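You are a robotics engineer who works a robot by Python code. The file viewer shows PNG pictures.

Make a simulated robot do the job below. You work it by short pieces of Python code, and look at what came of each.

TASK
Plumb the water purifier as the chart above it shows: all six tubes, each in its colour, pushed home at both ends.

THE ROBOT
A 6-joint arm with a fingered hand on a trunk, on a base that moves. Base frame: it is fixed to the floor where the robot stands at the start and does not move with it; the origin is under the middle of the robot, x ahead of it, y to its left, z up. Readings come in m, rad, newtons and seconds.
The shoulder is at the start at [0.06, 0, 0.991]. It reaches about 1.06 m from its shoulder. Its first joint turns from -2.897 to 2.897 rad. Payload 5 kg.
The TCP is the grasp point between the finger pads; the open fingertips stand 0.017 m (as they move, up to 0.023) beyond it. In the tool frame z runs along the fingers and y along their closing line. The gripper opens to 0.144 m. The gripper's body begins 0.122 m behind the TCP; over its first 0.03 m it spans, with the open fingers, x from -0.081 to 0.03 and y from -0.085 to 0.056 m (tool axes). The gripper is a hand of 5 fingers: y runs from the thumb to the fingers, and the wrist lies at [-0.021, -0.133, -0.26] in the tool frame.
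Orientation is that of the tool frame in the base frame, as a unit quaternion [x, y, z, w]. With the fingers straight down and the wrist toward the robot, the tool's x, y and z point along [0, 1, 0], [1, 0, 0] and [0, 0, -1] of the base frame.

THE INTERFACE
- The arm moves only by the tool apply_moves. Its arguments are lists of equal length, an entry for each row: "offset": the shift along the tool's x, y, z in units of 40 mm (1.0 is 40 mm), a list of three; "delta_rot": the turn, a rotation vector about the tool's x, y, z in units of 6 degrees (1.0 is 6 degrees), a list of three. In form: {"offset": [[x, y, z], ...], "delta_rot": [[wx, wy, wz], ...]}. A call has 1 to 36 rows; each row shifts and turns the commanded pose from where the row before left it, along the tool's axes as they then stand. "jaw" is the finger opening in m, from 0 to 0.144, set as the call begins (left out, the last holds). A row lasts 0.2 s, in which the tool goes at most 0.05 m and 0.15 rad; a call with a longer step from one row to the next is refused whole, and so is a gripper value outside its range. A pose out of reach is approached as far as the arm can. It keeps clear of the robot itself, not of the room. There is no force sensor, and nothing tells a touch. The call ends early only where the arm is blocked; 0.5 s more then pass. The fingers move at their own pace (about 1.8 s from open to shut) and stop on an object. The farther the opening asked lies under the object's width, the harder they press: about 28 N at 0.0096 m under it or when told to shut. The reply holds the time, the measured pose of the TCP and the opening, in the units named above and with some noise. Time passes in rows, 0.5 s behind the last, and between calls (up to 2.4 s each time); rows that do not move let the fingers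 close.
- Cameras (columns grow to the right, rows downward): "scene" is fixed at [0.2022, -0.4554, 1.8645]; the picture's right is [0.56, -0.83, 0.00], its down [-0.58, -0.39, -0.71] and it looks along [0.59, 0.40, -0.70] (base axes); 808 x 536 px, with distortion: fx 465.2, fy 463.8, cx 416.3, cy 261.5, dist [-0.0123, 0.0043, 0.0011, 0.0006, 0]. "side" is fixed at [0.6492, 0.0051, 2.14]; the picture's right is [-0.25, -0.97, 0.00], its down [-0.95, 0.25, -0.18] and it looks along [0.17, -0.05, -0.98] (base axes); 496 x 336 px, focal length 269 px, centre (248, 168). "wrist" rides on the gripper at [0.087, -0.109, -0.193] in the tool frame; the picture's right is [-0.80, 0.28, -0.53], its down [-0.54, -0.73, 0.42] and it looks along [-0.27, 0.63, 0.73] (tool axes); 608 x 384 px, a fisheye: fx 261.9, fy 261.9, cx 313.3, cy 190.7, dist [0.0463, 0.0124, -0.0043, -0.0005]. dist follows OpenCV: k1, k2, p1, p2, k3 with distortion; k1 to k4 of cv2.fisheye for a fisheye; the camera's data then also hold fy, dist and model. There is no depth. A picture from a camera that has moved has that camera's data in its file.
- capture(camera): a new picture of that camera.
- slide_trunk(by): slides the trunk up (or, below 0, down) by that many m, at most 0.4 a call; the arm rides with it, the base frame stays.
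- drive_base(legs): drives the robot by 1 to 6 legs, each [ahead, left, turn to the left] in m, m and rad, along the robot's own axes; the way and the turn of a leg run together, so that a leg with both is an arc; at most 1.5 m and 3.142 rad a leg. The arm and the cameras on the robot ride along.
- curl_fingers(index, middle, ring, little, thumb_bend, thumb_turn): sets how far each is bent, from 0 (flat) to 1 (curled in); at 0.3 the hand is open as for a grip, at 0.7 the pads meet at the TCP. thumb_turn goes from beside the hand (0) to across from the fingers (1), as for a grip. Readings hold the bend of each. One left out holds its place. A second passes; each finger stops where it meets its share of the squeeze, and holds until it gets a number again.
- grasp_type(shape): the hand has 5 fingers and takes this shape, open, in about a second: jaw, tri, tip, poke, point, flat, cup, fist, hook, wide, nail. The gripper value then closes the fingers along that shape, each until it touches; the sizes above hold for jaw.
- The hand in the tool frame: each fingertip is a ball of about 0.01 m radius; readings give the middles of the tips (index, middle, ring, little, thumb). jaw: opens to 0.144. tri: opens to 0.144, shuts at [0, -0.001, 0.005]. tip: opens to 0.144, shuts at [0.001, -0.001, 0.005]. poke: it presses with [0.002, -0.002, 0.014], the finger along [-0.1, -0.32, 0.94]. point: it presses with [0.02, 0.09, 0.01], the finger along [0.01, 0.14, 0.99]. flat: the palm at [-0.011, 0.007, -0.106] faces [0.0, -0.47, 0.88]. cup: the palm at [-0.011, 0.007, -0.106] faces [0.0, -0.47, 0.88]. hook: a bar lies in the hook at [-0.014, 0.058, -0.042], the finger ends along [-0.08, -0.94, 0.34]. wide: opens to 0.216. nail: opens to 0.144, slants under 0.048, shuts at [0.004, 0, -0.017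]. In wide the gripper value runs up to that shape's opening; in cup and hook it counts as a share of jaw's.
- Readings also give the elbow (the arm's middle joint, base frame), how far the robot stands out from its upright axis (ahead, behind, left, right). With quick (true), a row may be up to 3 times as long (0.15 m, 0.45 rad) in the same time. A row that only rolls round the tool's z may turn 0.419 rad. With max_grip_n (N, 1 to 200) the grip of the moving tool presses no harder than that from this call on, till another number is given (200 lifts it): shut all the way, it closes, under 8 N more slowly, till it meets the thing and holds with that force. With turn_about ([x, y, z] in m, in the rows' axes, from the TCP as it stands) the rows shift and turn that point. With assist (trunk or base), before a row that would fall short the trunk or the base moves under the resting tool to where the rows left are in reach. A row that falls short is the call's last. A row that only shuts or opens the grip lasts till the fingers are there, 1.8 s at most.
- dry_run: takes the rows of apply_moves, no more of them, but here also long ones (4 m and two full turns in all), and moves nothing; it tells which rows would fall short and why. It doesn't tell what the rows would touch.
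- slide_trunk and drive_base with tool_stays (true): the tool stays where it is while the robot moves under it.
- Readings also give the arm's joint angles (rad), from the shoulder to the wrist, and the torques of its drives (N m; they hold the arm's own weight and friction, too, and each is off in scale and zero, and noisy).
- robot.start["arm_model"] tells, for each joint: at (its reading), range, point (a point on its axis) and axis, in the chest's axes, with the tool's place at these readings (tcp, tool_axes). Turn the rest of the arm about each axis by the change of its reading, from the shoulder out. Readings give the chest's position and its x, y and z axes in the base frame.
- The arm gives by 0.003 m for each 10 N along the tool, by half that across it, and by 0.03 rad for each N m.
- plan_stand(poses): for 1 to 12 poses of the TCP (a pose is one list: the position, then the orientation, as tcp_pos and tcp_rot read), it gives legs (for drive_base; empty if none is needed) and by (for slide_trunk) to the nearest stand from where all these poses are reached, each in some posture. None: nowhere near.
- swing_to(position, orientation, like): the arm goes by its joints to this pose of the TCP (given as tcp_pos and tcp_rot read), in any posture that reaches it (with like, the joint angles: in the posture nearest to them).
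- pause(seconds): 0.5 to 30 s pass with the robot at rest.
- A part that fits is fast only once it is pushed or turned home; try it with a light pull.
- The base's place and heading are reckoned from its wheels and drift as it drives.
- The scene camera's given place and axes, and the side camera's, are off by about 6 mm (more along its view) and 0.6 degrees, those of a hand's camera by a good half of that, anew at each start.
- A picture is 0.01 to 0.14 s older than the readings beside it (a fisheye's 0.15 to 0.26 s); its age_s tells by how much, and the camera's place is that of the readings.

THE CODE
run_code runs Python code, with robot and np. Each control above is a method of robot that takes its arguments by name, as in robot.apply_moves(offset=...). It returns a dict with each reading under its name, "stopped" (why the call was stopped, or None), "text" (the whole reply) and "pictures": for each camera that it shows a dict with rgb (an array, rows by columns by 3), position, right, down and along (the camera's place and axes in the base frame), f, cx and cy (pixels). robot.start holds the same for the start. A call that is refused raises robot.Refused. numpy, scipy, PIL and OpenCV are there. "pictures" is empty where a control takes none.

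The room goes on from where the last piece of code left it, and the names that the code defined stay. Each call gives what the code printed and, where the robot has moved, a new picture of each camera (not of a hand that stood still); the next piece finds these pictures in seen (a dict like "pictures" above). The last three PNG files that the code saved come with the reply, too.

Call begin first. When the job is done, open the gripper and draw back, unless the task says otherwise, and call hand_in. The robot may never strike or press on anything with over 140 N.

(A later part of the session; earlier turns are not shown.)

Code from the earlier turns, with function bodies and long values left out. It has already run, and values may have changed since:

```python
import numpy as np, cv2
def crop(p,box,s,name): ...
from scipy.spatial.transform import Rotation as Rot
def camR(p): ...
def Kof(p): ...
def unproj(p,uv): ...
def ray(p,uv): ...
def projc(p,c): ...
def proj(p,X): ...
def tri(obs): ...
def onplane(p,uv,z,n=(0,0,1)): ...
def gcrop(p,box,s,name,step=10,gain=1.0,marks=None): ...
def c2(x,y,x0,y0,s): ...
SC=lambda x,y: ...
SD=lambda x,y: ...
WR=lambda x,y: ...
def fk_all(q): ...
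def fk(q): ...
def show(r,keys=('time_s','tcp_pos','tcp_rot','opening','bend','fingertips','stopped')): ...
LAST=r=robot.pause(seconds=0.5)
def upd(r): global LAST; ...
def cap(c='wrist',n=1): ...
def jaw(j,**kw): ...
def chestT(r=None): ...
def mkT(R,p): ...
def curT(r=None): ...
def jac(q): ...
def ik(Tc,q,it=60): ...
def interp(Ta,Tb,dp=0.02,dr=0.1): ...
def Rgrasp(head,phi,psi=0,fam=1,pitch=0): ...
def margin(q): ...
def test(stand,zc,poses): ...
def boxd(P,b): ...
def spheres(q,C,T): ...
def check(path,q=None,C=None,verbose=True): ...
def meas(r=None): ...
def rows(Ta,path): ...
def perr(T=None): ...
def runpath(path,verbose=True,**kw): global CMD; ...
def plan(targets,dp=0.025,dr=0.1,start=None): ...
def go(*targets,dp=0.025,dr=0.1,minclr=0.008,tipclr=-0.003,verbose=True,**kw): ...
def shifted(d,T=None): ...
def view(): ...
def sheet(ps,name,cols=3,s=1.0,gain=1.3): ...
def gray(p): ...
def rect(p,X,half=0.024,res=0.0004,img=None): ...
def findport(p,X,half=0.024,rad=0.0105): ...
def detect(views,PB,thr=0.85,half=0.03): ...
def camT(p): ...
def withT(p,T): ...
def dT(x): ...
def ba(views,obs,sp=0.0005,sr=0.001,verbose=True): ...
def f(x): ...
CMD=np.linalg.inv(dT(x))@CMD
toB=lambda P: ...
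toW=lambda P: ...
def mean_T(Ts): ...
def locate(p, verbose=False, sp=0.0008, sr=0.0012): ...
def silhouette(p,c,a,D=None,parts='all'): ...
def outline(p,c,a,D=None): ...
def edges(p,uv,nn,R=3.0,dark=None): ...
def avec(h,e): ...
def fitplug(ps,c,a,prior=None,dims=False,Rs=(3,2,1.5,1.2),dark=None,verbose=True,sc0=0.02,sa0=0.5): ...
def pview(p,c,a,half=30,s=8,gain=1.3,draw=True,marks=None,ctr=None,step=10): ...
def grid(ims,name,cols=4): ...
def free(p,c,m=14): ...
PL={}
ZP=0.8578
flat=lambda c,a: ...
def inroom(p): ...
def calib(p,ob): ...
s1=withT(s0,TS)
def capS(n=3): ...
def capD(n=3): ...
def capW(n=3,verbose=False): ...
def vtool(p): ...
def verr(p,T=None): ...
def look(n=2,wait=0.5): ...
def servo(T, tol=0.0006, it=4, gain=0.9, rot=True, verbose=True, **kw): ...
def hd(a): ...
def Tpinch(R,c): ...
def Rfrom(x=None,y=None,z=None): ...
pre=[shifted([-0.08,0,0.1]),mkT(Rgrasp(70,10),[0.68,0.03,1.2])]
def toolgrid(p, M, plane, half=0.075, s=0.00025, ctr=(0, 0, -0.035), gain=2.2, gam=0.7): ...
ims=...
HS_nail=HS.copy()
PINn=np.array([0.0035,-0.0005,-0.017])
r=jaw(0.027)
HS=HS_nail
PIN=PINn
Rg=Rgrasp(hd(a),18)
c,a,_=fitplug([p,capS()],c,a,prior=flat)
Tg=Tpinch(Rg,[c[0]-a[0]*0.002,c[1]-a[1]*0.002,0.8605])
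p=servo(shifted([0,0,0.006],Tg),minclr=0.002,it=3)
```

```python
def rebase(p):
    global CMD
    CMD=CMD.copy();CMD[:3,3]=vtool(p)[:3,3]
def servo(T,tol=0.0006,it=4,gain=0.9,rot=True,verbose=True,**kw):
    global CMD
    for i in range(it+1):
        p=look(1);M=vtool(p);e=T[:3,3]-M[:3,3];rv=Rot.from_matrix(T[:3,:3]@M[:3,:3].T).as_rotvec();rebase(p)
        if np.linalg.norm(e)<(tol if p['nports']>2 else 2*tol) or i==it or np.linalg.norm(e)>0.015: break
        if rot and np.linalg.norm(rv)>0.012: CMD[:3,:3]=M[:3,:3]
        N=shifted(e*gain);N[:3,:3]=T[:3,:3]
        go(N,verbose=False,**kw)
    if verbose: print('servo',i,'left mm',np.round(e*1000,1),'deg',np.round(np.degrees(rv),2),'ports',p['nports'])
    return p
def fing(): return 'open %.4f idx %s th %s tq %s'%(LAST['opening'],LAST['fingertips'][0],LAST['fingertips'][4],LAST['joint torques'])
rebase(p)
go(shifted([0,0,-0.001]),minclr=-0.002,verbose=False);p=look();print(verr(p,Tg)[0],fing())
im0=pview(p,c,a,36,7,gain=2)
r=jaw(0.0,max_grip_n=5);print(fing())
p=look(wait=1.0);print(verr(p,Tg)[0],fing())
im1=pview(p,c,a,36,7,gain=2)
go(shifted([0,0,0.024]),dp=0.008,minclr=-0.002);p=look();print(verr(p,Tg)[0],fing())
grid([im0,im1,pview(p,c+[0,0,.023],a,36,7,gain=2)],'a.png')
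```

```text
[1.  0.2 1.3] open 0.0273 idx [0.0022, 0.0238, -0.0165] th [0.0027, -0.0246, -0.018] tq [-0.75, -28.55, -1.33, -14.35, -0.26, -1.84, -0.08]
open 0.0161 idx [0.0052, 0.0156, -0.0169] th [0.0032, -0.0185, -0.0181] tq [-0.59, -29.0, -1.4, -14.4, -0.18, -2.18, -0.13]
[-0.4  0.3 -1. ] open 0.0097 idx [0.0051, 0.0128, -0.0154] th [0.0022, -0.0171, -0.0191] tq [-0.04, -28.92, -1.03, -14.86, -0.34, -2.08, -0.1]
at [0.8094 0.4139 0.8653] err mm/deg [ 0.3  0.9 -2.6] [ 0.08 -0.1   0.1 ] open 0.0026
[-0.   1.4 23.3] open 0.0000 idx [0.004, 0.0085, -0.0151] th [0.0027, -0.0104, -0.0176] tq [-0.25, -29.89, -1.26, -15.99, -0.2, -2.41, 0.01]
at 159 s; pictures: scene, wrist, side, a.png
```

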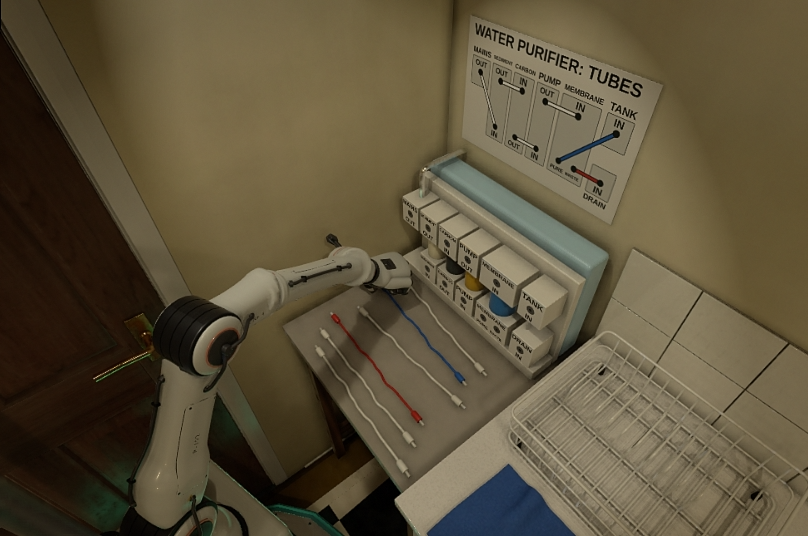

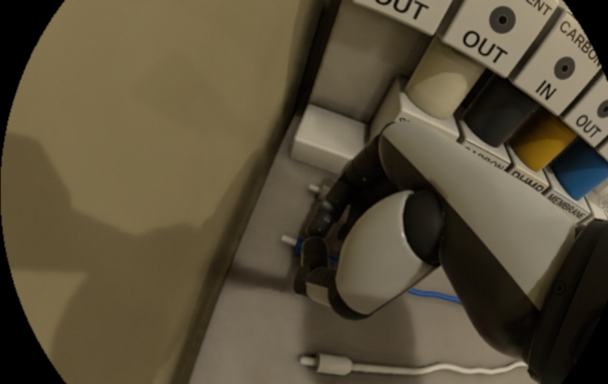

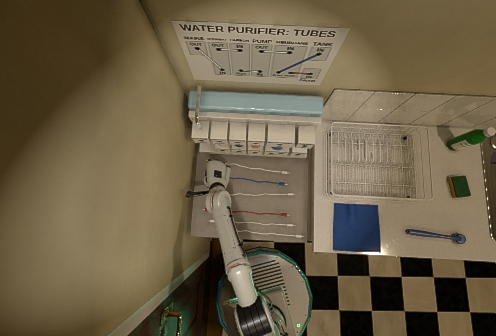

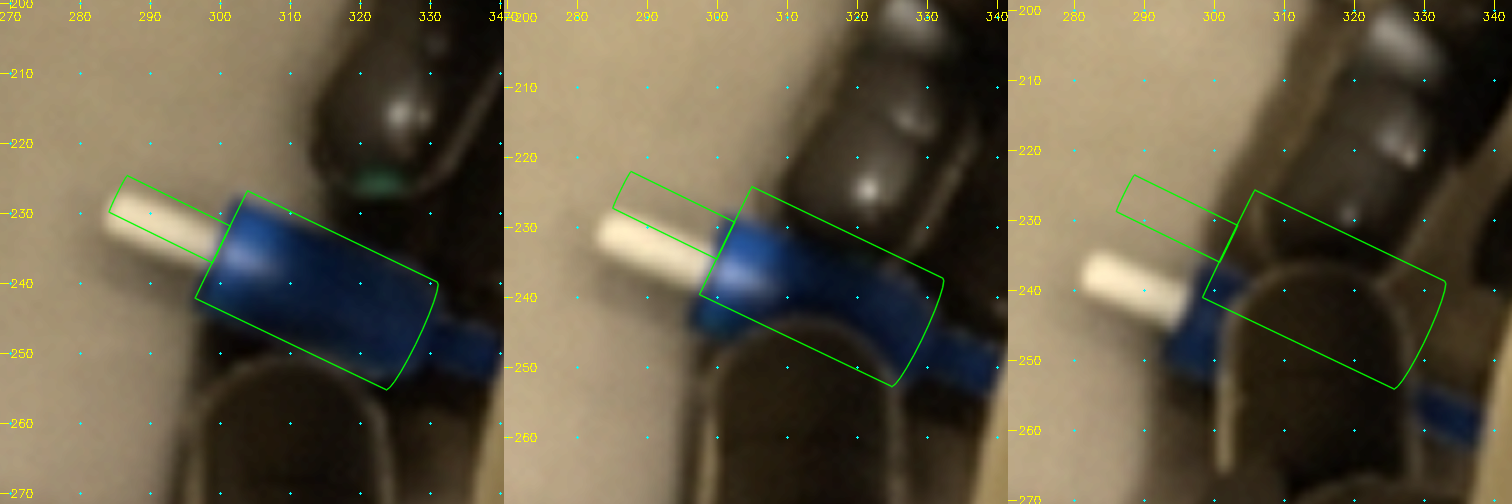

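```python
jaw(0.027,max_grip_n=10)
c,a=PL['w2R'];Rg=Rgrasp(hd(-a),0);Tg=Tpinch(Rg,[c[0],c[1],0.8605])
go(shifted([-0.01,-0.02,0.05]),shifted([0,0,0.05],Tg));p=look();rebase(p);c,a,_=fitplug([p,capS()],c,a,prior=flat)
Tg=Tpinch(Rg,[c[0],c[1],0.8605])
go(shifted([0,0,0.012],Tg),dp=0.012,minclr=0.003)
p=servo(shifted([0,0,0.005],Tg),minclr=0.002,it=3);z0=CMD[2,3]
for i in range(6):
    go(shifted([0,0,-0.0014]),minclr=-0.004,tipclr=-0.006,verbose=False);p=look(1);e=verr(p,Tg)[0];print(e,np.round((CMD[2,3]-Tg[2,3])*1000,1),fing())
    if e[2]-(CMD[2,3]-Tg[2,3])*1000>2.6:break
grid([pview(p,c,a,36,7,gain=2),pview(capS(),c,a,25,10,gain=2)],'a.png')
```

```text
at [0.7396 0.0044 0.8885] err mm/deg [ 1.4 -4.9 -5. ] [ 0.44 -0.17 -0.23] open 0.0232
c [738.4  14.4 857.8] head -88.9 elev -0.0 n 63 cost/n 0.55 
at [0.7366 0.0126 0.8553] err mm/deg [-2.5  1.7 -0.2] [ 0.44 -0.17 -0.23] open 0.0233
servo 3 left mm [ 0.4 -0.5  0.1] deg [-0.3   0.21  0.13] ports 4
[-0.4  1.7  3.1] 3.5 open 0.0234 idx [0.0033, 0.0234, -0.0153] th [0.0019, -0.0252, -0.0166] tq [-0.95, -23.28, -0.77, -14.86, 0.72, -1.3, 0.03]
[-0.4  1.7  3.2] 2.1 open 0.0234 idx [0.0033, 0.0234, -0.0153] th [0.0019, -0.0252, -0.0166] tq [-0.75, -23.57, -0.98, -14.56, 0.7, -1.27, 0.16]
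[0.6 1.3 1.6] 0.7 open 0.0235 idx [0.0033, 0.0234, -0.0153] th [0.0019, -0.0252, -0.0166] tq [-0.36, -23.86, -0.43, -14.75, 0.58, -1.2, 0.13]
[0.9 1.5 1.4] -0.7 open 0.0266 idx [0.003, 0.0227, -0.0158] th [0.0019, -0.0252, -0.0166] tq [-0.72, -21.57, -0.62, -12.87, 0.62, -1.03, -0.01]
[1.2 1.9 0.9] -2.1 open 0.0274 idx [0.003, 0.0227, -0.0158] th [0.0032, -0.0249, -0.0182] tq [-1.13, -19.76, -1.25, -11.77, 0.52, -0.75, 0.05]
at 175 s; pictures: scene, wrist, side, a.png
```

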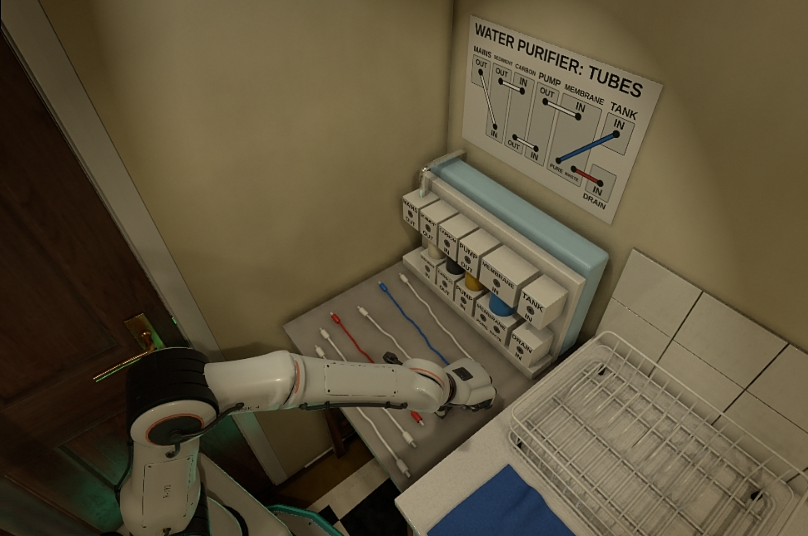

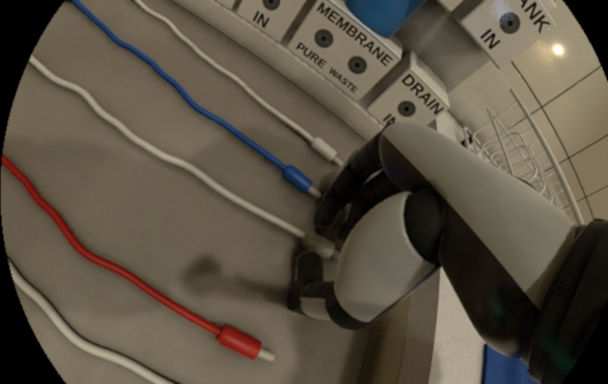

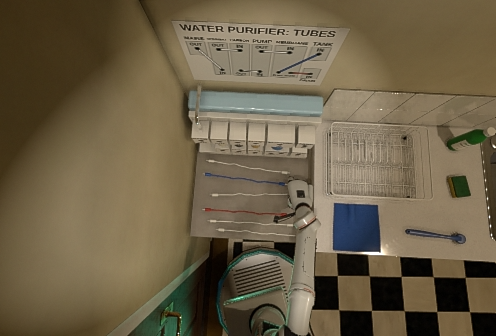

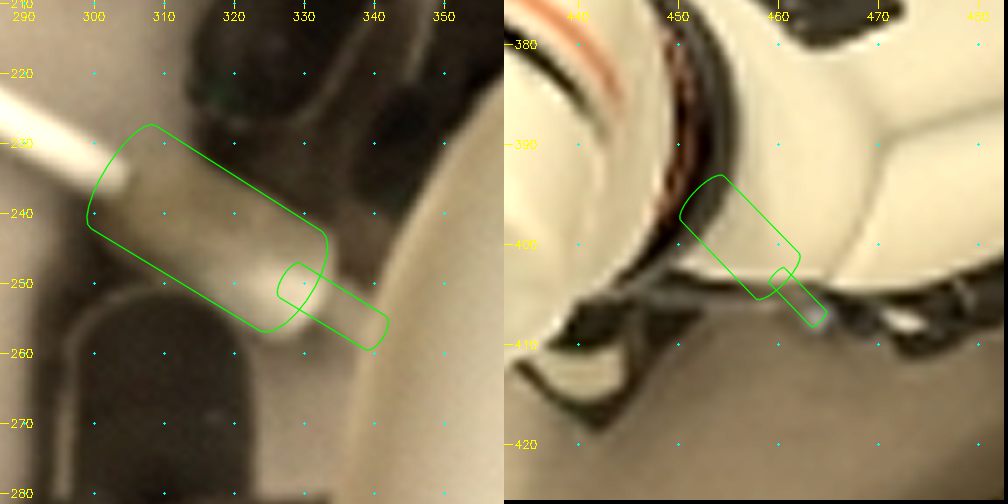

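```python
ims=[]
r=jaw(0.0,max_grip_n=5);print(r['time_s'],fing());p=capW(1);print(verr(p,Tg)[0]);ims.append(pview(p,c,a,30,7,gain=2))
for i in range(2):
    p=look(1);print(LAST['time_s'],verr(p,Tg)[0],fing());ims.append(pview(p,c,a,30,7,gain=2))
for i in range(3):
    go(shifted([0,0,0.004]),dp=0.008,minclr=-0.004,tipclr=-0.006,verbose=False);p=capW(1);print(LAST['time_s'],verr(p,Tg)[0],fing());ims.append(pview(p,c,a,30,7,gain=2))
grid(ims,'a.png',3)
```

```text
175.9 open 0.0177 idx [0.0042, 0.0169, -0.0161] th [0.0032, -0.0197, -0.018] tq [-0.3, -20.18, -1.3, -11.74, 0.34, -0.77, 0.0]
[2.3 2.  1.2]
176.5 [2.3 2.3 1.1] open 0.0116 idx [0.0055, 0.0151, -0.0171] th [0.0031, -0.0172, -0.0185] tq [0.05, -20.12, -1.53, -11.41, 0.3, -0.86, -0.06]
177.0 [2.  2.3 0.1] open 0.0116 idx [0.0035, 0.0158, -0.0172] th [0.0031, -0.0172, -0.0185] tq [-0.03, -20.0, -1.73, -11.5, 0.26, -0.74, -0.09]
177.7 [0.3 2.6 1. ] open 0.0107 idx [0.0045, 0.0143, -0.0159] th [0.0031, -0.0172, -0.0185] tq [0.19, -22.53, -1.26, -14.78, 0.54, -1.32, 0.09]
178.3 [-0.3  2.1  2.6] open 0.0104 idx [0.005, 0.014, -0.0162] th [0.0031, -0.0172, -0.0185] tq [-0.33, -22.72, -1.24, -14.98, 0.61, -1.26, 0.03]
179.0 [-0.2  1.1  8.6] open 0.0104 idx [0.005, 0.014, -0.0162] th [0.0031, -0.0172, -0.0185] tq [0.73, -23.67, -1.0, -14.88, 0.75, -1.28, 0.02]
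at 179 s; pictures: scene, wrist, side, a.png
```

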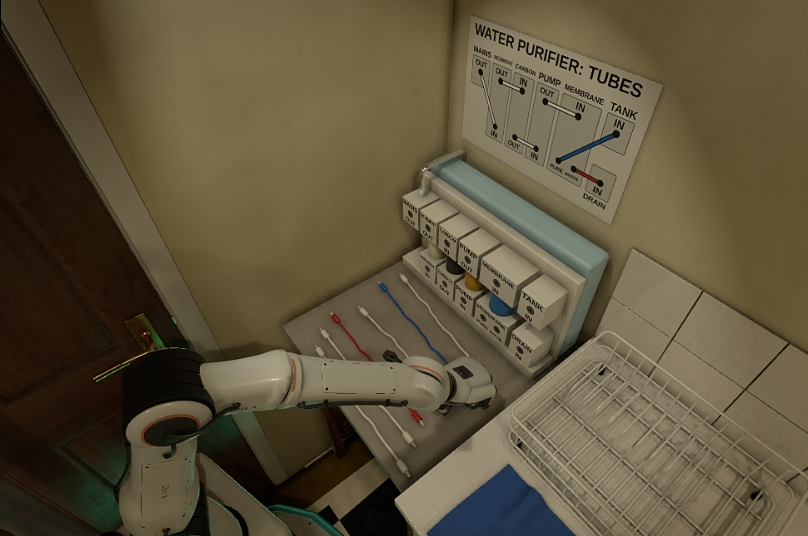

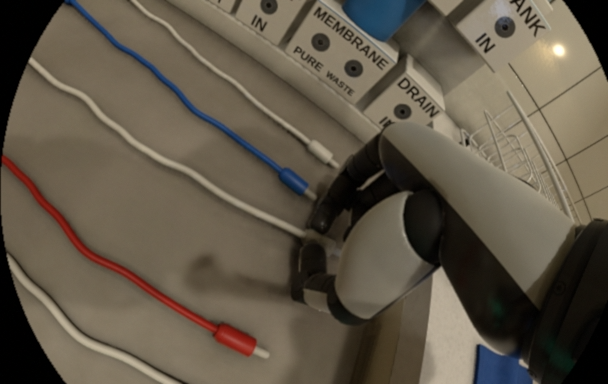

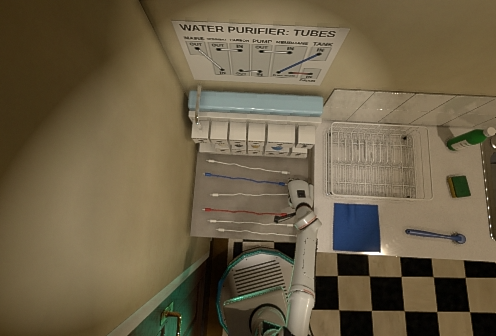

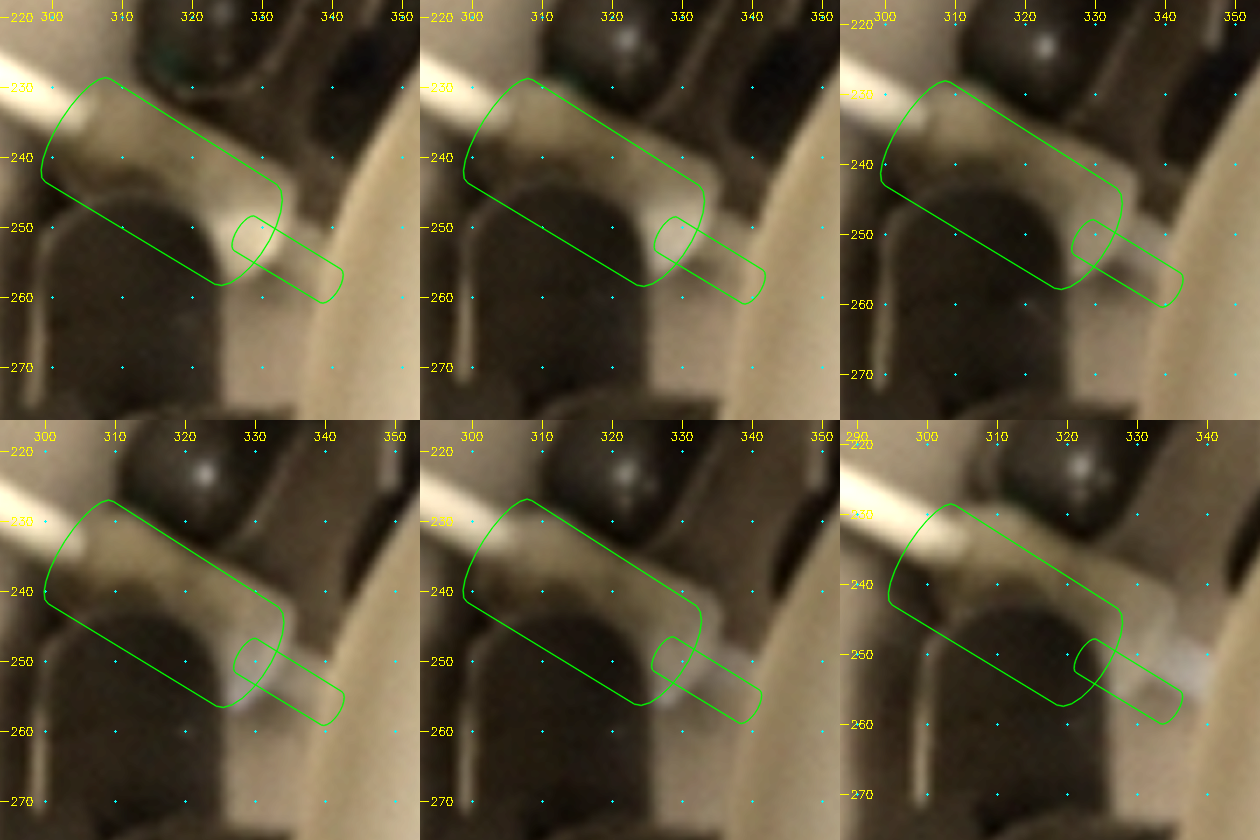

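```python
def hview(p,half=30,s=7,gain=2,**kw): return gcrop(p,(312-half,240-half,312+half,240+half),s,None,gain=gain,**kw)
ims=[hview(capW(1))];print(fing())
go(shifted([0,0,0.03]),dp=0.008,minclr=-0.004,tipclr=-0.006,verbose=False);p=look();print(LAST['time_s'],fing());ims.append(hview(p))
p=look(wait=8);print(LAST['time_s'],fing());ims.append(hview(p))
for F in (9,14,20):
    jaw(0.0,max_grip_n=F);p=look(wait=3);print(F,LAST['time_s'],fing());ims.append(hview(p))
grid(ims,'a.png',3)
```

```text
open 0.0104 idx [0.005, 0.014, -0.0162] th [0.0031, -0.0172, -0.0185] tq [0.73, -23.67, -1.0, -14.88, 0.75, -1.28, 0.02]
180.7 open 0.0104 idx [0.005, 0.014, -0.0162] th [0.0031, -0.0172, -0.0185] tq [-0.78, -22.51, -1.02, -15.85, 0.85, -1.44, 0.03]
188.7 open 0.0104 idx [0.0037, 0.014, -0.0172] th [0.0031, -0.0172, -0.0185] tq [-0.29, -22.34, -1.34, -15.99, 0.77, -1.52, 0.09]
9 192.3 open 0.0088 idx [0.0052, 0.0137, -0.0165] th [0.0035, -0.0172, -0.0173] tq [-0.28, -22.21, -1.02, -15.87, 0.81, -1.54, 0.08]
14 195.8 open 0.0080 idx [0.0045, 0.0126, -0.0155] th [0.0026, -0.0162, -0.0171] tq [-1.24, -23.32, -0.82, -16.07, 0.8, -1.55, 0.09]
20 199.4 open 0.0071 idx [0.0054, 0.0131, -0.0175] th [0.0029, -0.0161, -0.0176] tq [-0.49, -23.47, -1.09, -15.6, 0.78, -1.49, 0.13]
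at 199 s; pictures: scene, wrist, side, a.png
```

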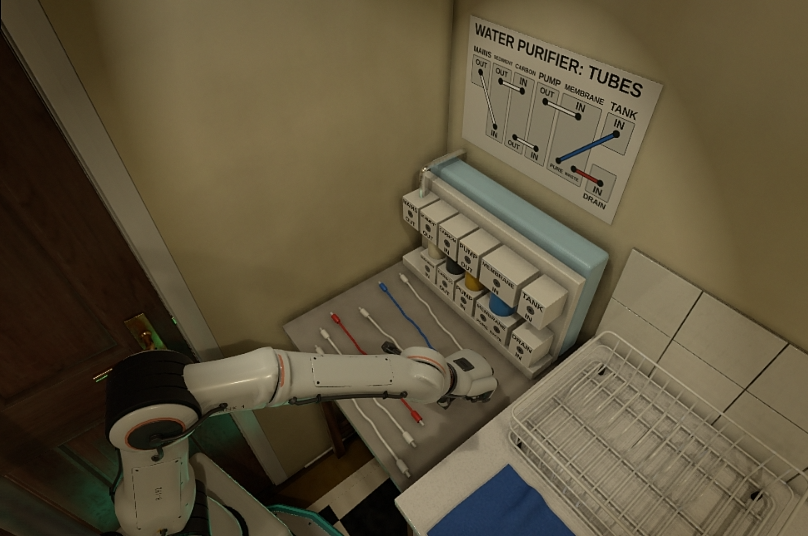

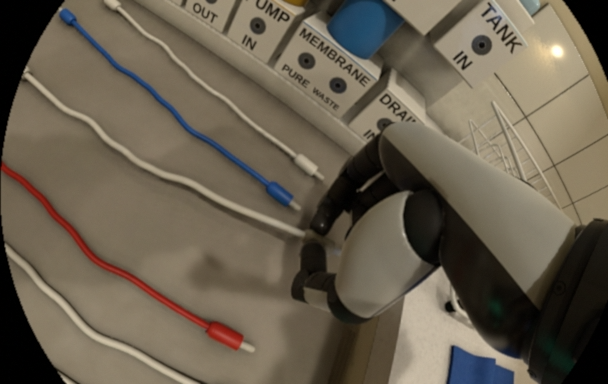

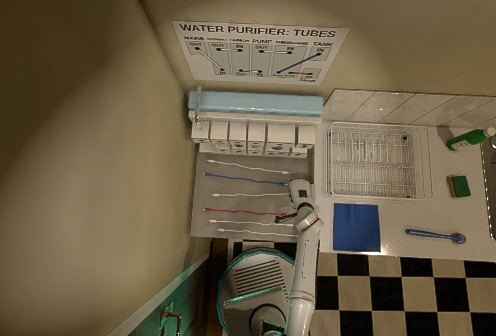

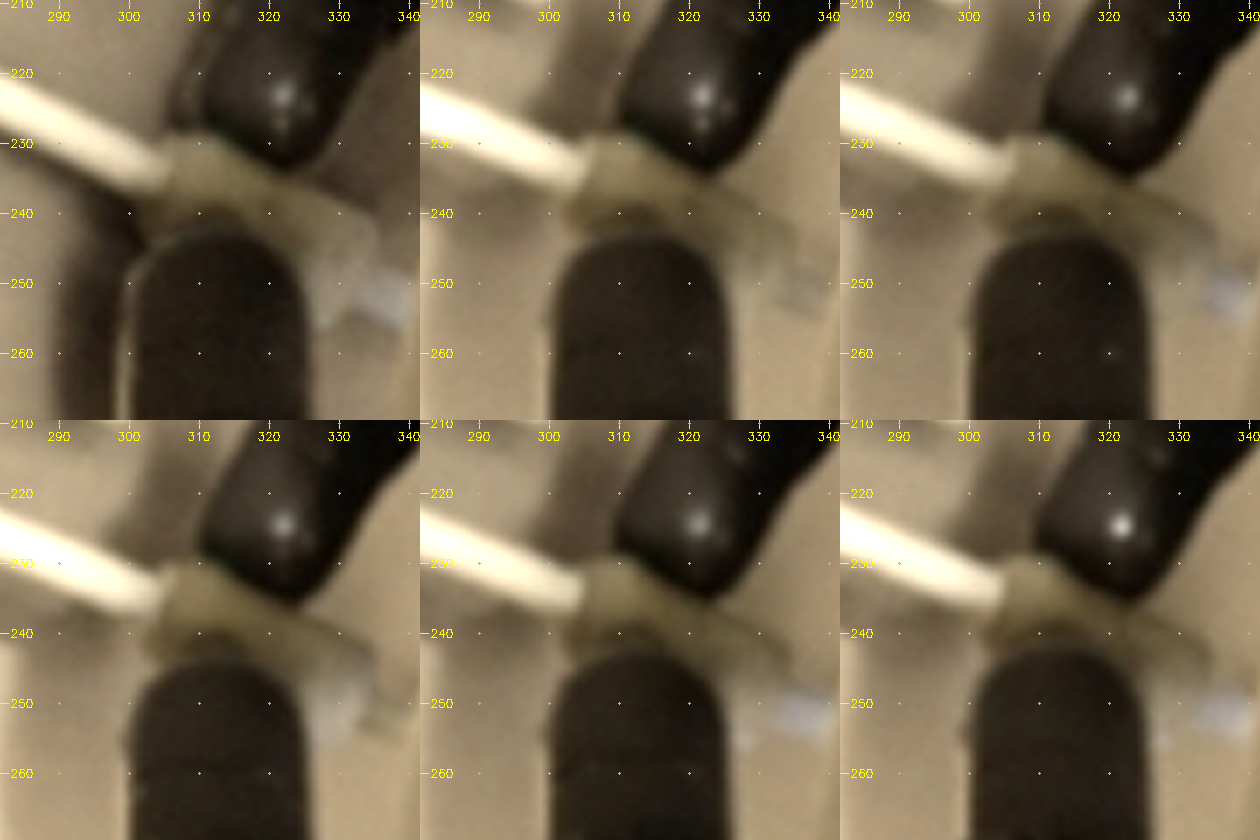

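```python
rebase(p);Tw2=Tg.copy()
ims=[]
for d in ([0,0.03,0.11],[0,0.10,0.21]):
    go(shifted(d,Tg),dp=0.012,max_grip_n=14);p=look();print(fing());ims+=[hview(p,60,4),gcrop(capS(),(330,250,570,490),2,None,step=0,gain=1.5)]
grid(ims,'a.png',4)
```

```text
at [0.7404 0.041  0.9556] err mm/deg [1.4 0.1 2.1] [ 0.28 -0.2  -0.07] open 0.0071
open 0.0071 idx [0.0063, 0.0125, -0.0167] th [0.0035, -0.0158, -0.0176] tq [0.14, -21.16, -1.23, -16.79, 0.64, -1.74, 0.02]
at [0.7393 0.1105 1.0549] err mm/deg [ 0.2 -0.4  1.4] [ 0.4  -0.42 -0.07] open 0.0065
open 0.0065 idx [0.0045, 0.0129, -0.0154] th [0.0041, -0.0161, -0.0172] tq [-1.02, -21.15, -0.76, -16.75, 0.34, -1.96, 0.08]
at 205 s; pictures: scene, wrist, side, a.png
```

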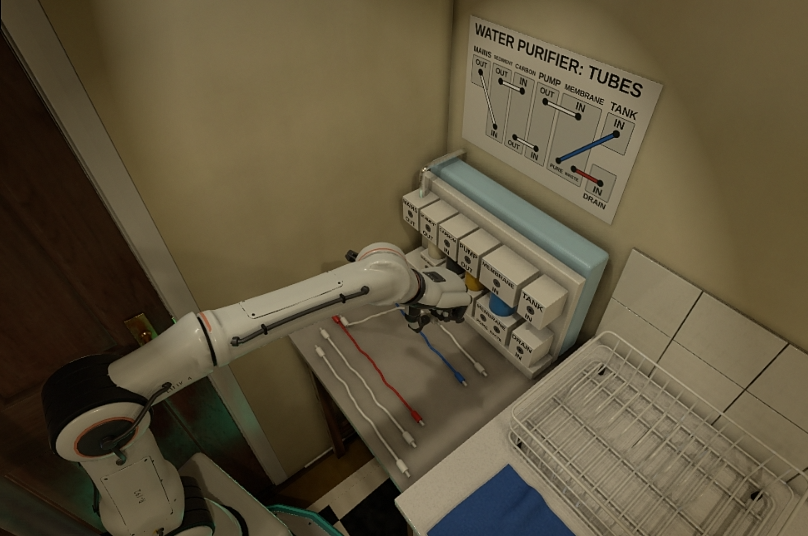

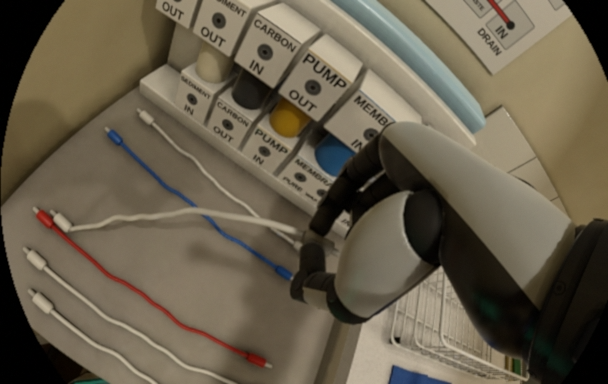

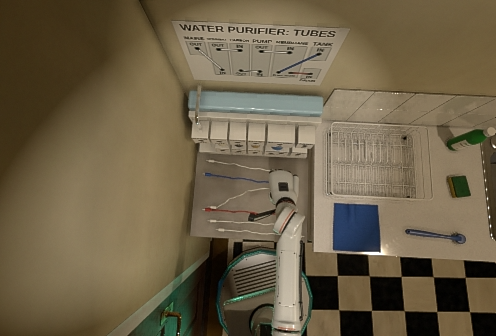

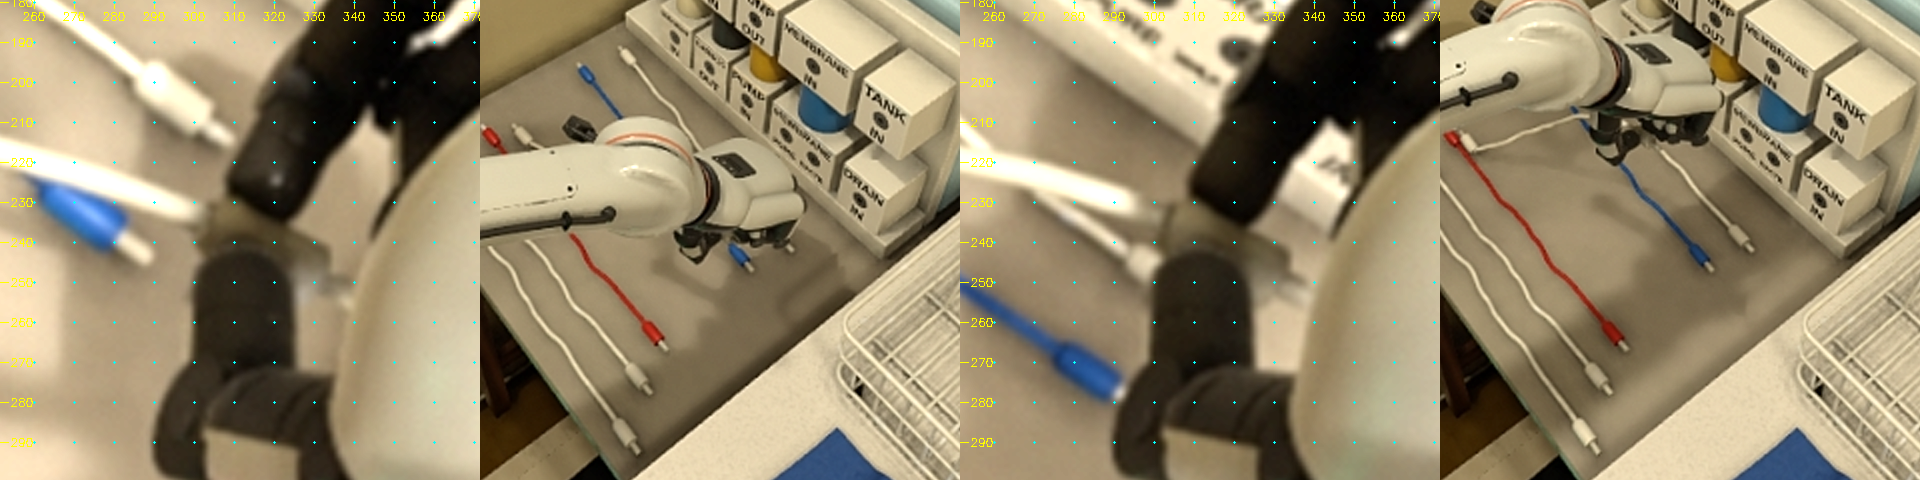

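```python
p=capW(3);ps=capS();pd=capD()
grid([gcrop(p,(20,170,340,270),4,None,step=20,gain=1.4)],'a.png')
grid([gcrop(ps,(325,290,445,345),7,None,gain=1.5),gcrop(pd,(195,175,295,225),7,None,gain=1.3)],'b.png',2)
print(np.round(vtool(p),3))
for uv in [(345,320),(338,317)]: print(onplane(ps,uv,ZP))
```

```text
[[-0.042  0.999  0.004  0.739]
 [ 0.999  0.042  0.006  0.111]
 [ 0.006  0.005 -1.     1.056]
 [ 0.     0.     0.     1.   ]]
[0.65899643 0.37822623 0.8578    ]
[0.64949506 0.39899903 0.8578    ]
at 205 s; pictures: a.png, b.png
```

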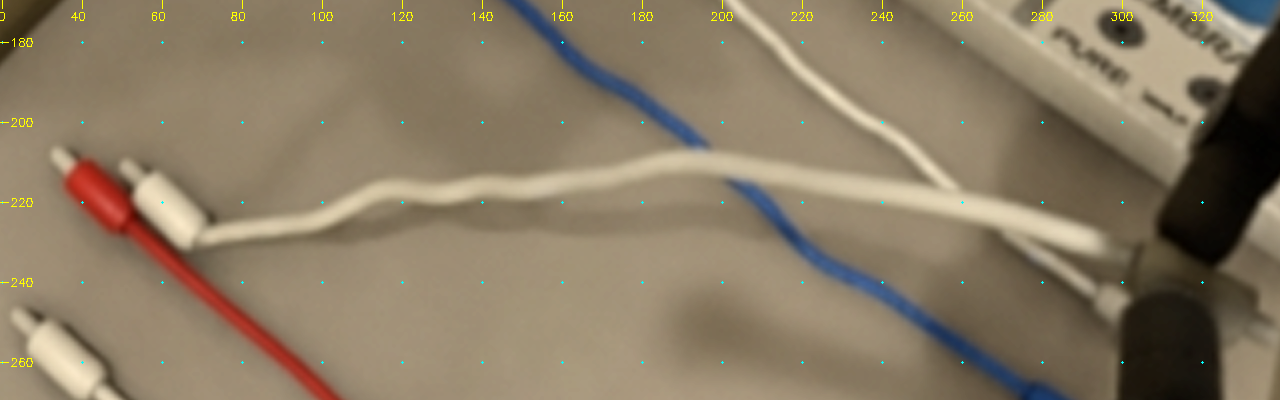

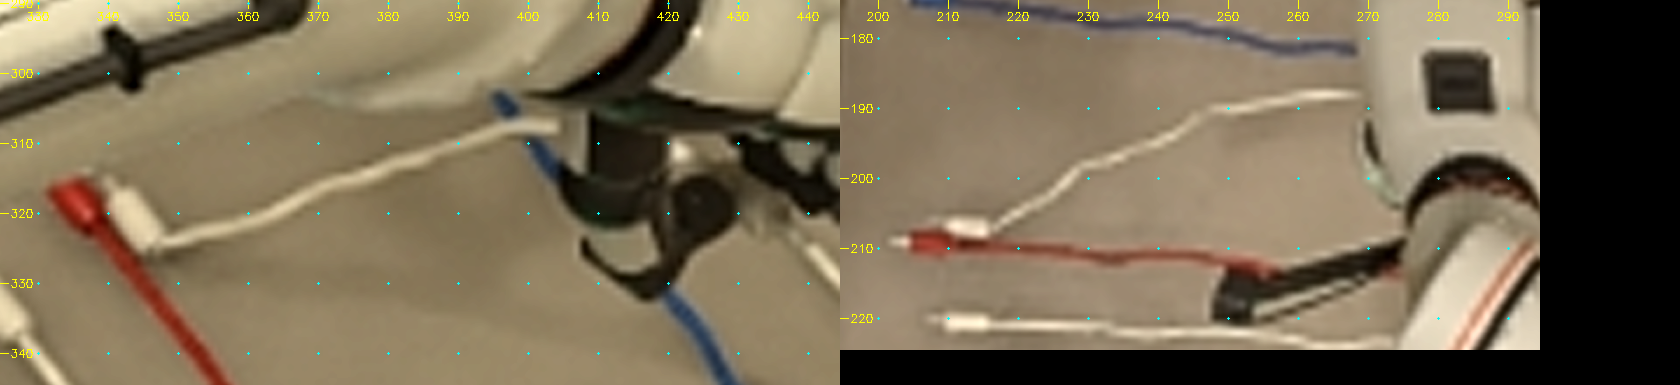

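```python
def curve_tri(pa,A,pb,B):
    B=np.array(B,float);t=np.linspace(0,len(B)-1,400);Bd=np.c_[np.interp(t,range(len(B)),B[:,0]),np.interp(t,range(len(B)),B[:,1])]
    out=[]
    for uv in A:
        d=ray(pa,uv);s=np.linspace(0.1,1.6,3000);P=pa['position']+s[:,None]*d;P=P[P[:,2]>0.84];q=proj(pb,P)
        D=np.linalg.norm(q[:,None]-Bd[None],axis=2).min(1);i=D.argmin();out.append(np.r_[P[i],D[i]])
    return np.array(out)
A=[(70,229),(100,223),(116,217),(140,216.5),(170,214),(192,209.5),(230,215.5),(260,221),(293,229),(302,232)]
print(np.round(curve_tri(p,A,pd,[(215.5,207.5),(226,201.5),(229,198.5),(238,195.5),(247,191),(258,188.7),(268,188),(280,187.5)]),3))
print(np.round(curve_tri(p,A,ps,[(347,324.5),(361,321),(372,316),(385,311.5),(396,307.5),(404,307.7),(418,312)]),3))
```

```text
[[0.655 0.359 0.861 0.049]
 [0.68  0.312 0.912 0.087]
 [0.695 0.295 0.93  0.046]
 [0.703 0.264 0.964 0.036]
 [0.716 0.234 0.993 0.065]
 [0.723 0.217 1.016 0.018]
 [0.73  0.185 1.039 0.015]
 [0.733 0.162 1.055 0.068]
 [0.734 0.138 1.073 0.056]
 [0.734 0.13  1.075 0.012]]
[[0.655 0.358 0.862 0.018]
 [0.681 0.314 0.904 0.01 ]
 [0.695 0.296 0.926 0.069]
 [0.703 0.263 0.964 0.058]
 [0.714 0.233 0.999 0.063]
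 [0.724 0.217 1.014 0.024]
 [0.732 0.184 1.033 0.036]
 [0.74  0.159 1.042 0.265]
 [0.73  0.139 1.078 3.764]
 [0.727 0.134 1.086 4.328]]
at 205 s; pictures: none, as the robot has not moved
```

```python
rebase(p);pc=(CMD@np.r_[PIN,1])[:3]
go(Tpinch(Rgrasp(135,0),pc+[0,-0.01,-0.04]),dp=0.012);p=look();print(fing())
ps=capS();pd=capD()
grid([hview(p,70,4),gcrop(ps,(325,270,485,410),4,None,gain=1.5,step=20),gcrop(pd,(195,150,305,240),6,None,gain=1.3)],'a.png',3)
```

```text
at [0.7416 0.1019 1.0155] err mm/deg [ 0.8 -0.6 -0.7] [ 0.64 -0.27 -0.15] open 0.0065
open 0.0065 idx [0.0045, 0.0129, -0.0154] th [0.0041, -0.0161, -0.0172] tq [-0.2, -24.77, -1.44, -15.83, 2.13, 0.01, 0.05]
at 208 s; pictures: scene, wrist, side, a.png
```

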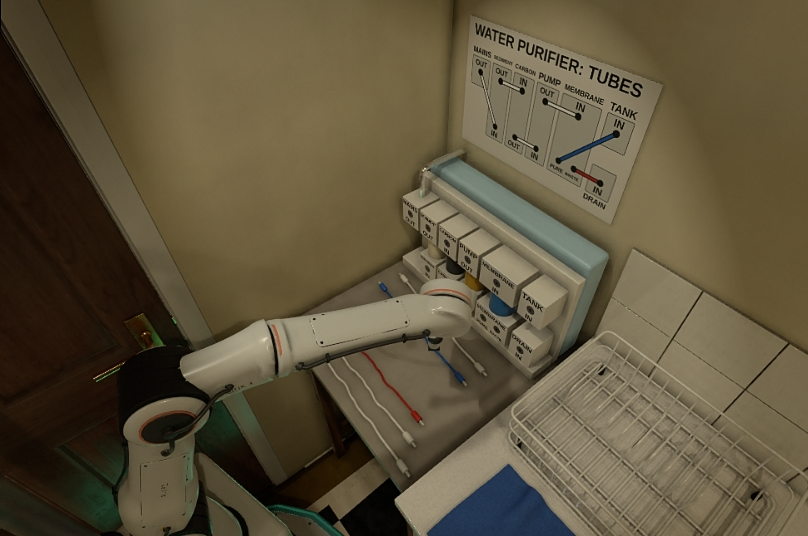

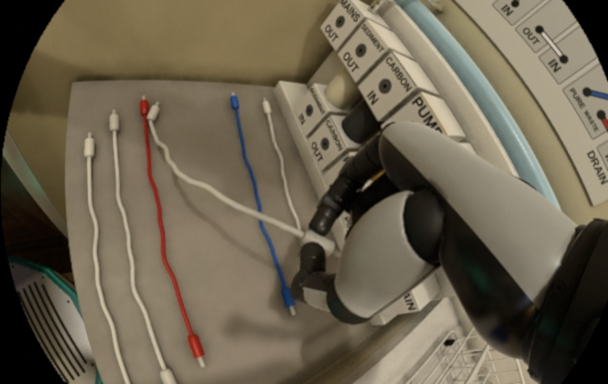

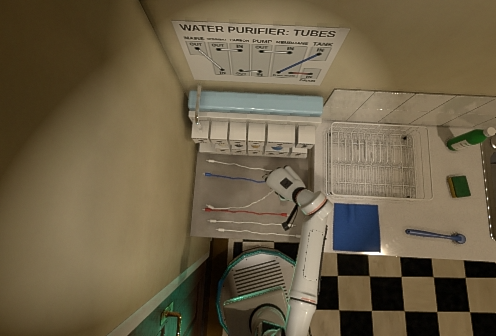

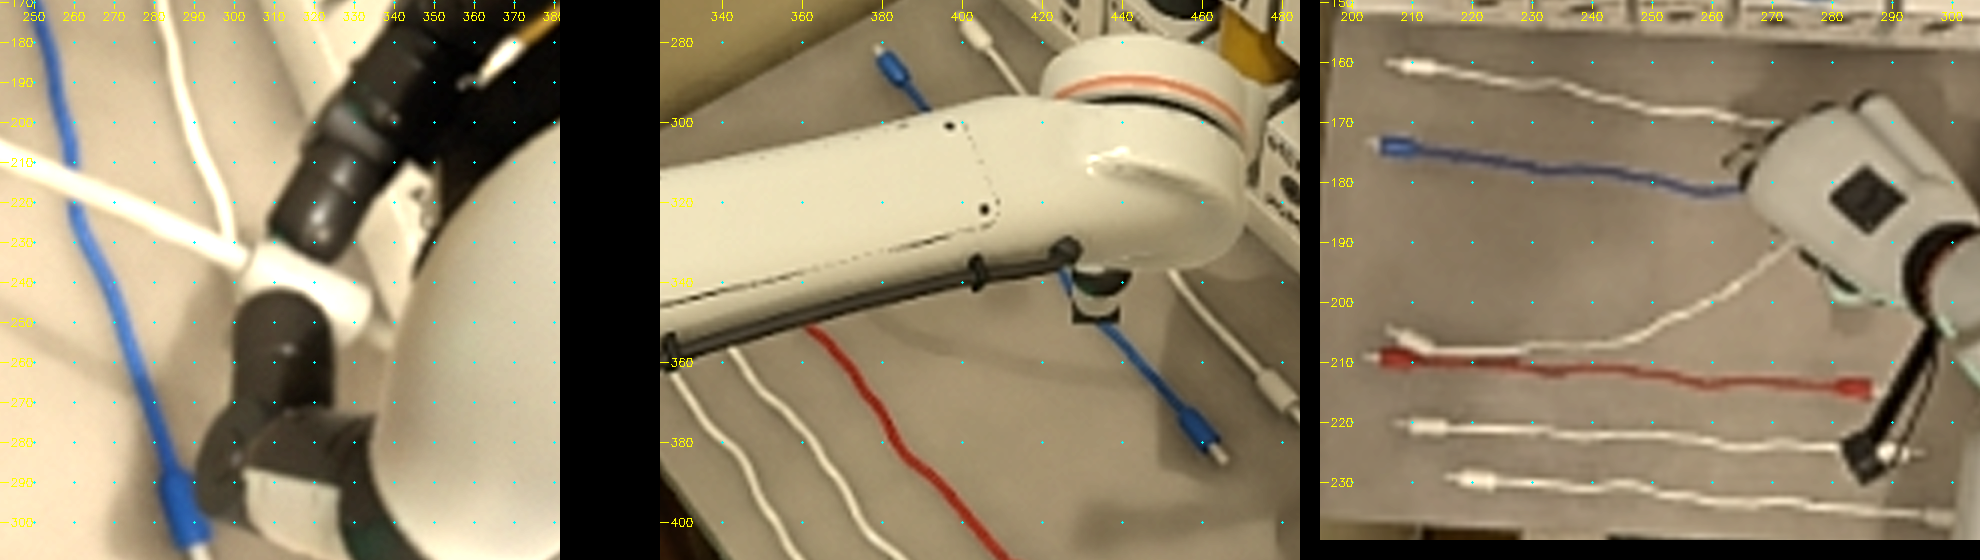

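```python
rebase(p)
ctr=np.array([0.58,-0.07,1.47]);al=ctr-s1['position'];print(np.linalg.norm(al));al/=np.linalg.norm(al)
e1=np.cross(al,[0,0,1]);e1/=np.linalg.norm(e1);e2=np.cross(al,e1)
t=np.radians(40);Tshow=mkT(Rfrom(x=al,z=np.cos(t)*e1+np.sin(t)*e2),ctr)
L=[mkT(Rgrasp(95,0),[0.73,0.16,1.10]),mkT(Rgrasp(90,0),[0.70,0.16,1.27]),Tshow]
check(plan(L))
go(*L,dp=0.02,dr=0.07);p=look(wait=1.5);print(fing())
ps=capS(6)
grid([toolgrid(ps,vtool(p),1,half=0.04,s=0.0001,ctr=(0.003,0,-0.02),gain=1.6),hview(p,50,8,gain=1.4)],'a.png',2)
```

```text
0.547415344659647
{'err': np.float64(0.0), 'margin': np.float64(0.91), 'maxdq': np.float64(0.2), 'minq6': np.float64(0.99), 'q': array([ 0.11, -0.45,  1.6 , -1.57,  1.2 , -0.08]), 'tips': (0.1517, 'itip', 'pur', 0), 'body': (0.1053, 'lPIP', 'pur', 0)}
at [ 0.5777 -0.0723  1.4674] err mm/deg [-2.3 -2.3 -2.6] [ 0.3  -0.44 -0.37] open 0.0059
open 0.0055 idx [0.0055, 0.012, -0.0159] th [0.0023, -0.0155, -0.018] tq [0.45, -6.37, -1.29, -14.89, -2.65, -2.48, 0.27]
at 222 s; pictures: scene, wrist, side, a.png
```

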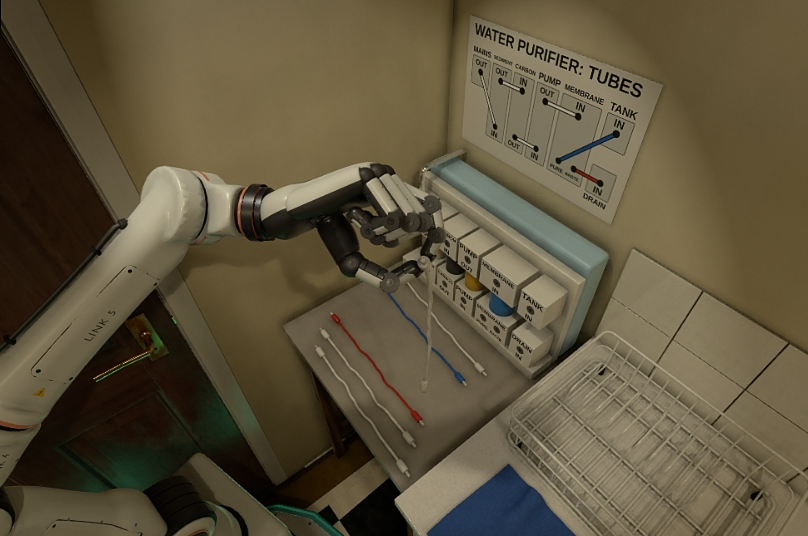

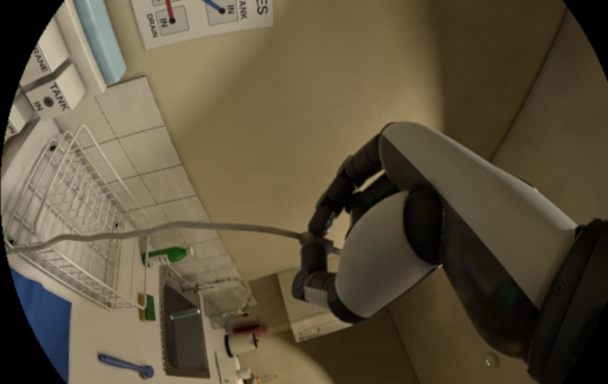

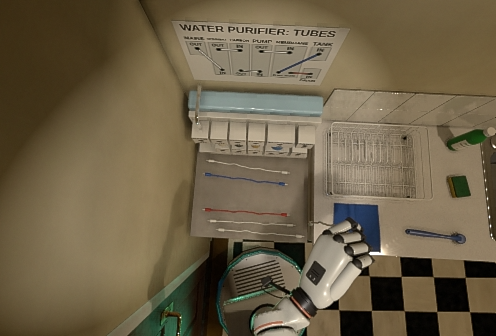

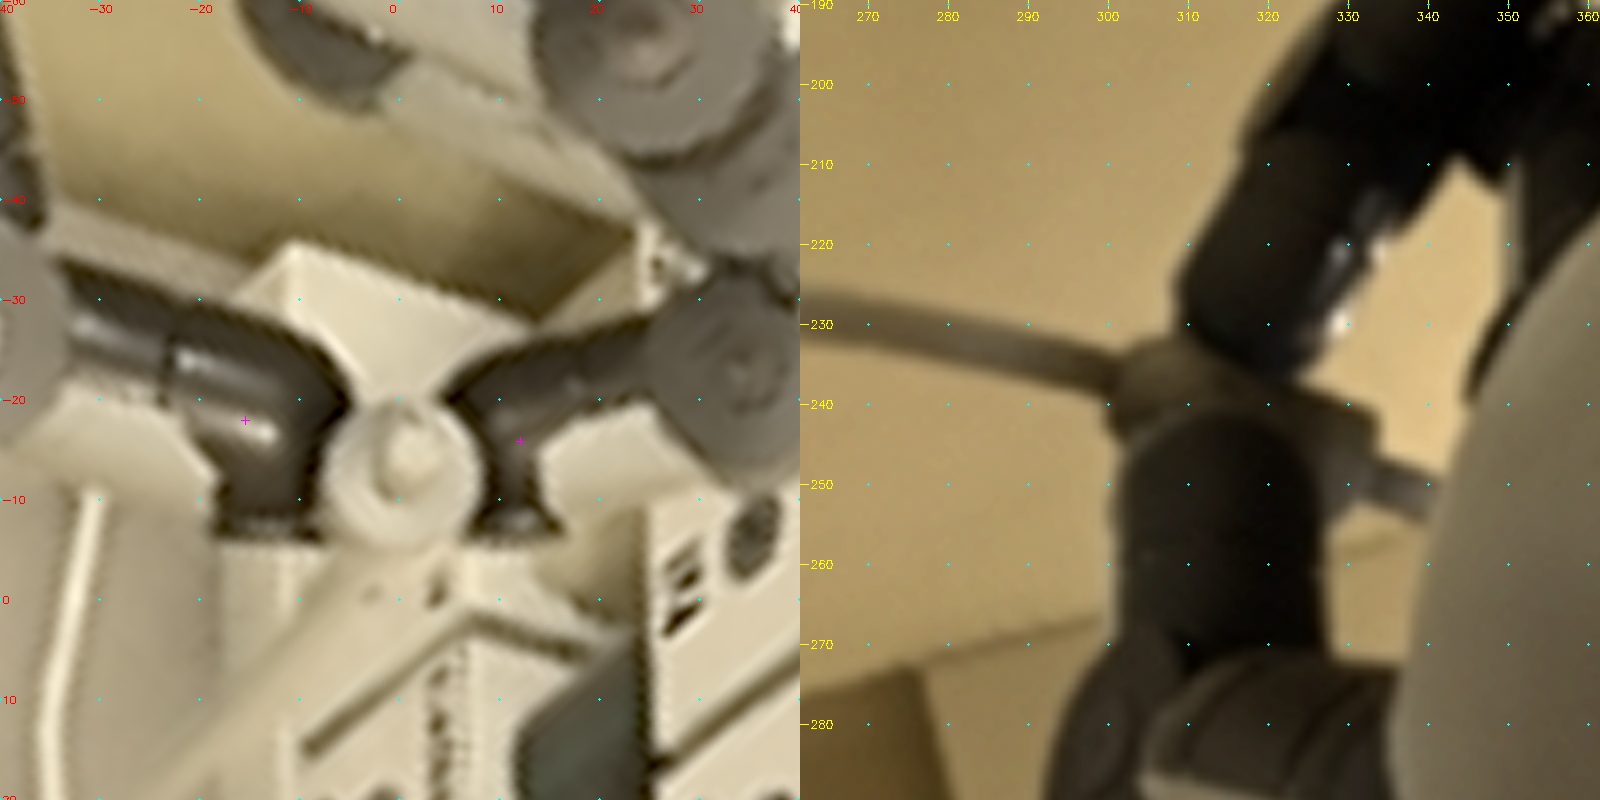

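```python
rebase(p)
for T in [Tpinch(Rgrasp(-90,0),[0.70,0.03,0.862]),Tpinch(Rgrasp(-90,0),[0.639,0.041,0.862]),Tpinch(Rgrasp(-90,0),[0.545,-0.03,0.862])]:
    check(plan([mkT(Rgrasp(90,0),[0.70,0.1,1.1]),mkT(Rgrasp(0,0),[0.70,0.1,1.05]),shifted([0,0,0.08],T),T]))
go(mkT(Rgrasp(90,0),[0.705,0.16,1.25]),dp=0.02,dr=0.07);p=look(wait=1.5);rebase(p);print(fing())
go(mkT(Rgrasp(90,0),[0.705,0.15,1.14]),dp=0.012);p=look(wait=1);print(fing())
```

```text
{'err': np.float64(0.0), 'margin': np.float64(0.06), 'maxdq': np.float64(0.17), 'minq6': np.float64(1.0), 'q': array([ 0.36,  0.82,  1.09, -0.94,  2.4 ,  2.18]), 'tips': (0.0017, 'itip', 'table', 52), 'body': (0.0087, 'iDIP', 'table', 52)}
{'err': np.float64(0.0), 'margin': np.float64(0.33), 'maxdq': np.float64(0.17), 'minq6': np.float64(1.0), 'q': array([ 0.35,  0.63,  1.41, -0.79,  2.18,  2.34]), 'tips': (0.0017, 'itip', 'table', 52), 'body': (0.0087, 'iDIP', 'table', 52)}
{'err': np.float64(0.0), 'margin': np.float64(0.55), 'maxdq': np.float64(0.17), 'minq6': np.float64(1.0), 'q': array([ 0.49,  0.4 ,  1.76, -0.76,  1.98,  2.34]), 'tips': (0.0017, 'itip', 'table', 52), 'body': (-0.0195, 'cam', 'rack', 52)}
at [0.7061 0.1595 1.2533] err mm/deg [ 1.1 -0.5  3.3] [-0.16 -0.02 -0.19] open 0.0057
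open 0.0057 idx [0.0043, 0.0119, -0.0173] th [0.0038, -0.0142, -0.0184] tq [-0.63, -19.69, -0.94, -15.39, -0.02, -2.02, 0.04]
at [0.7052 0.1506 1.1401] err mm/deg [0.2 0.6 0.1] [-0.04 -0.25 -0.19] open 0.0055
open 0.0055 idx [0.0043, 0.0119, -0.0173] th [0.0027, -0.0149, -0.0178] tq [-0.3, -18.33, -0.77, -16.78, 0.01, -2.08, 0.13]
at 237 s; pictures: scene, wrist, side
```

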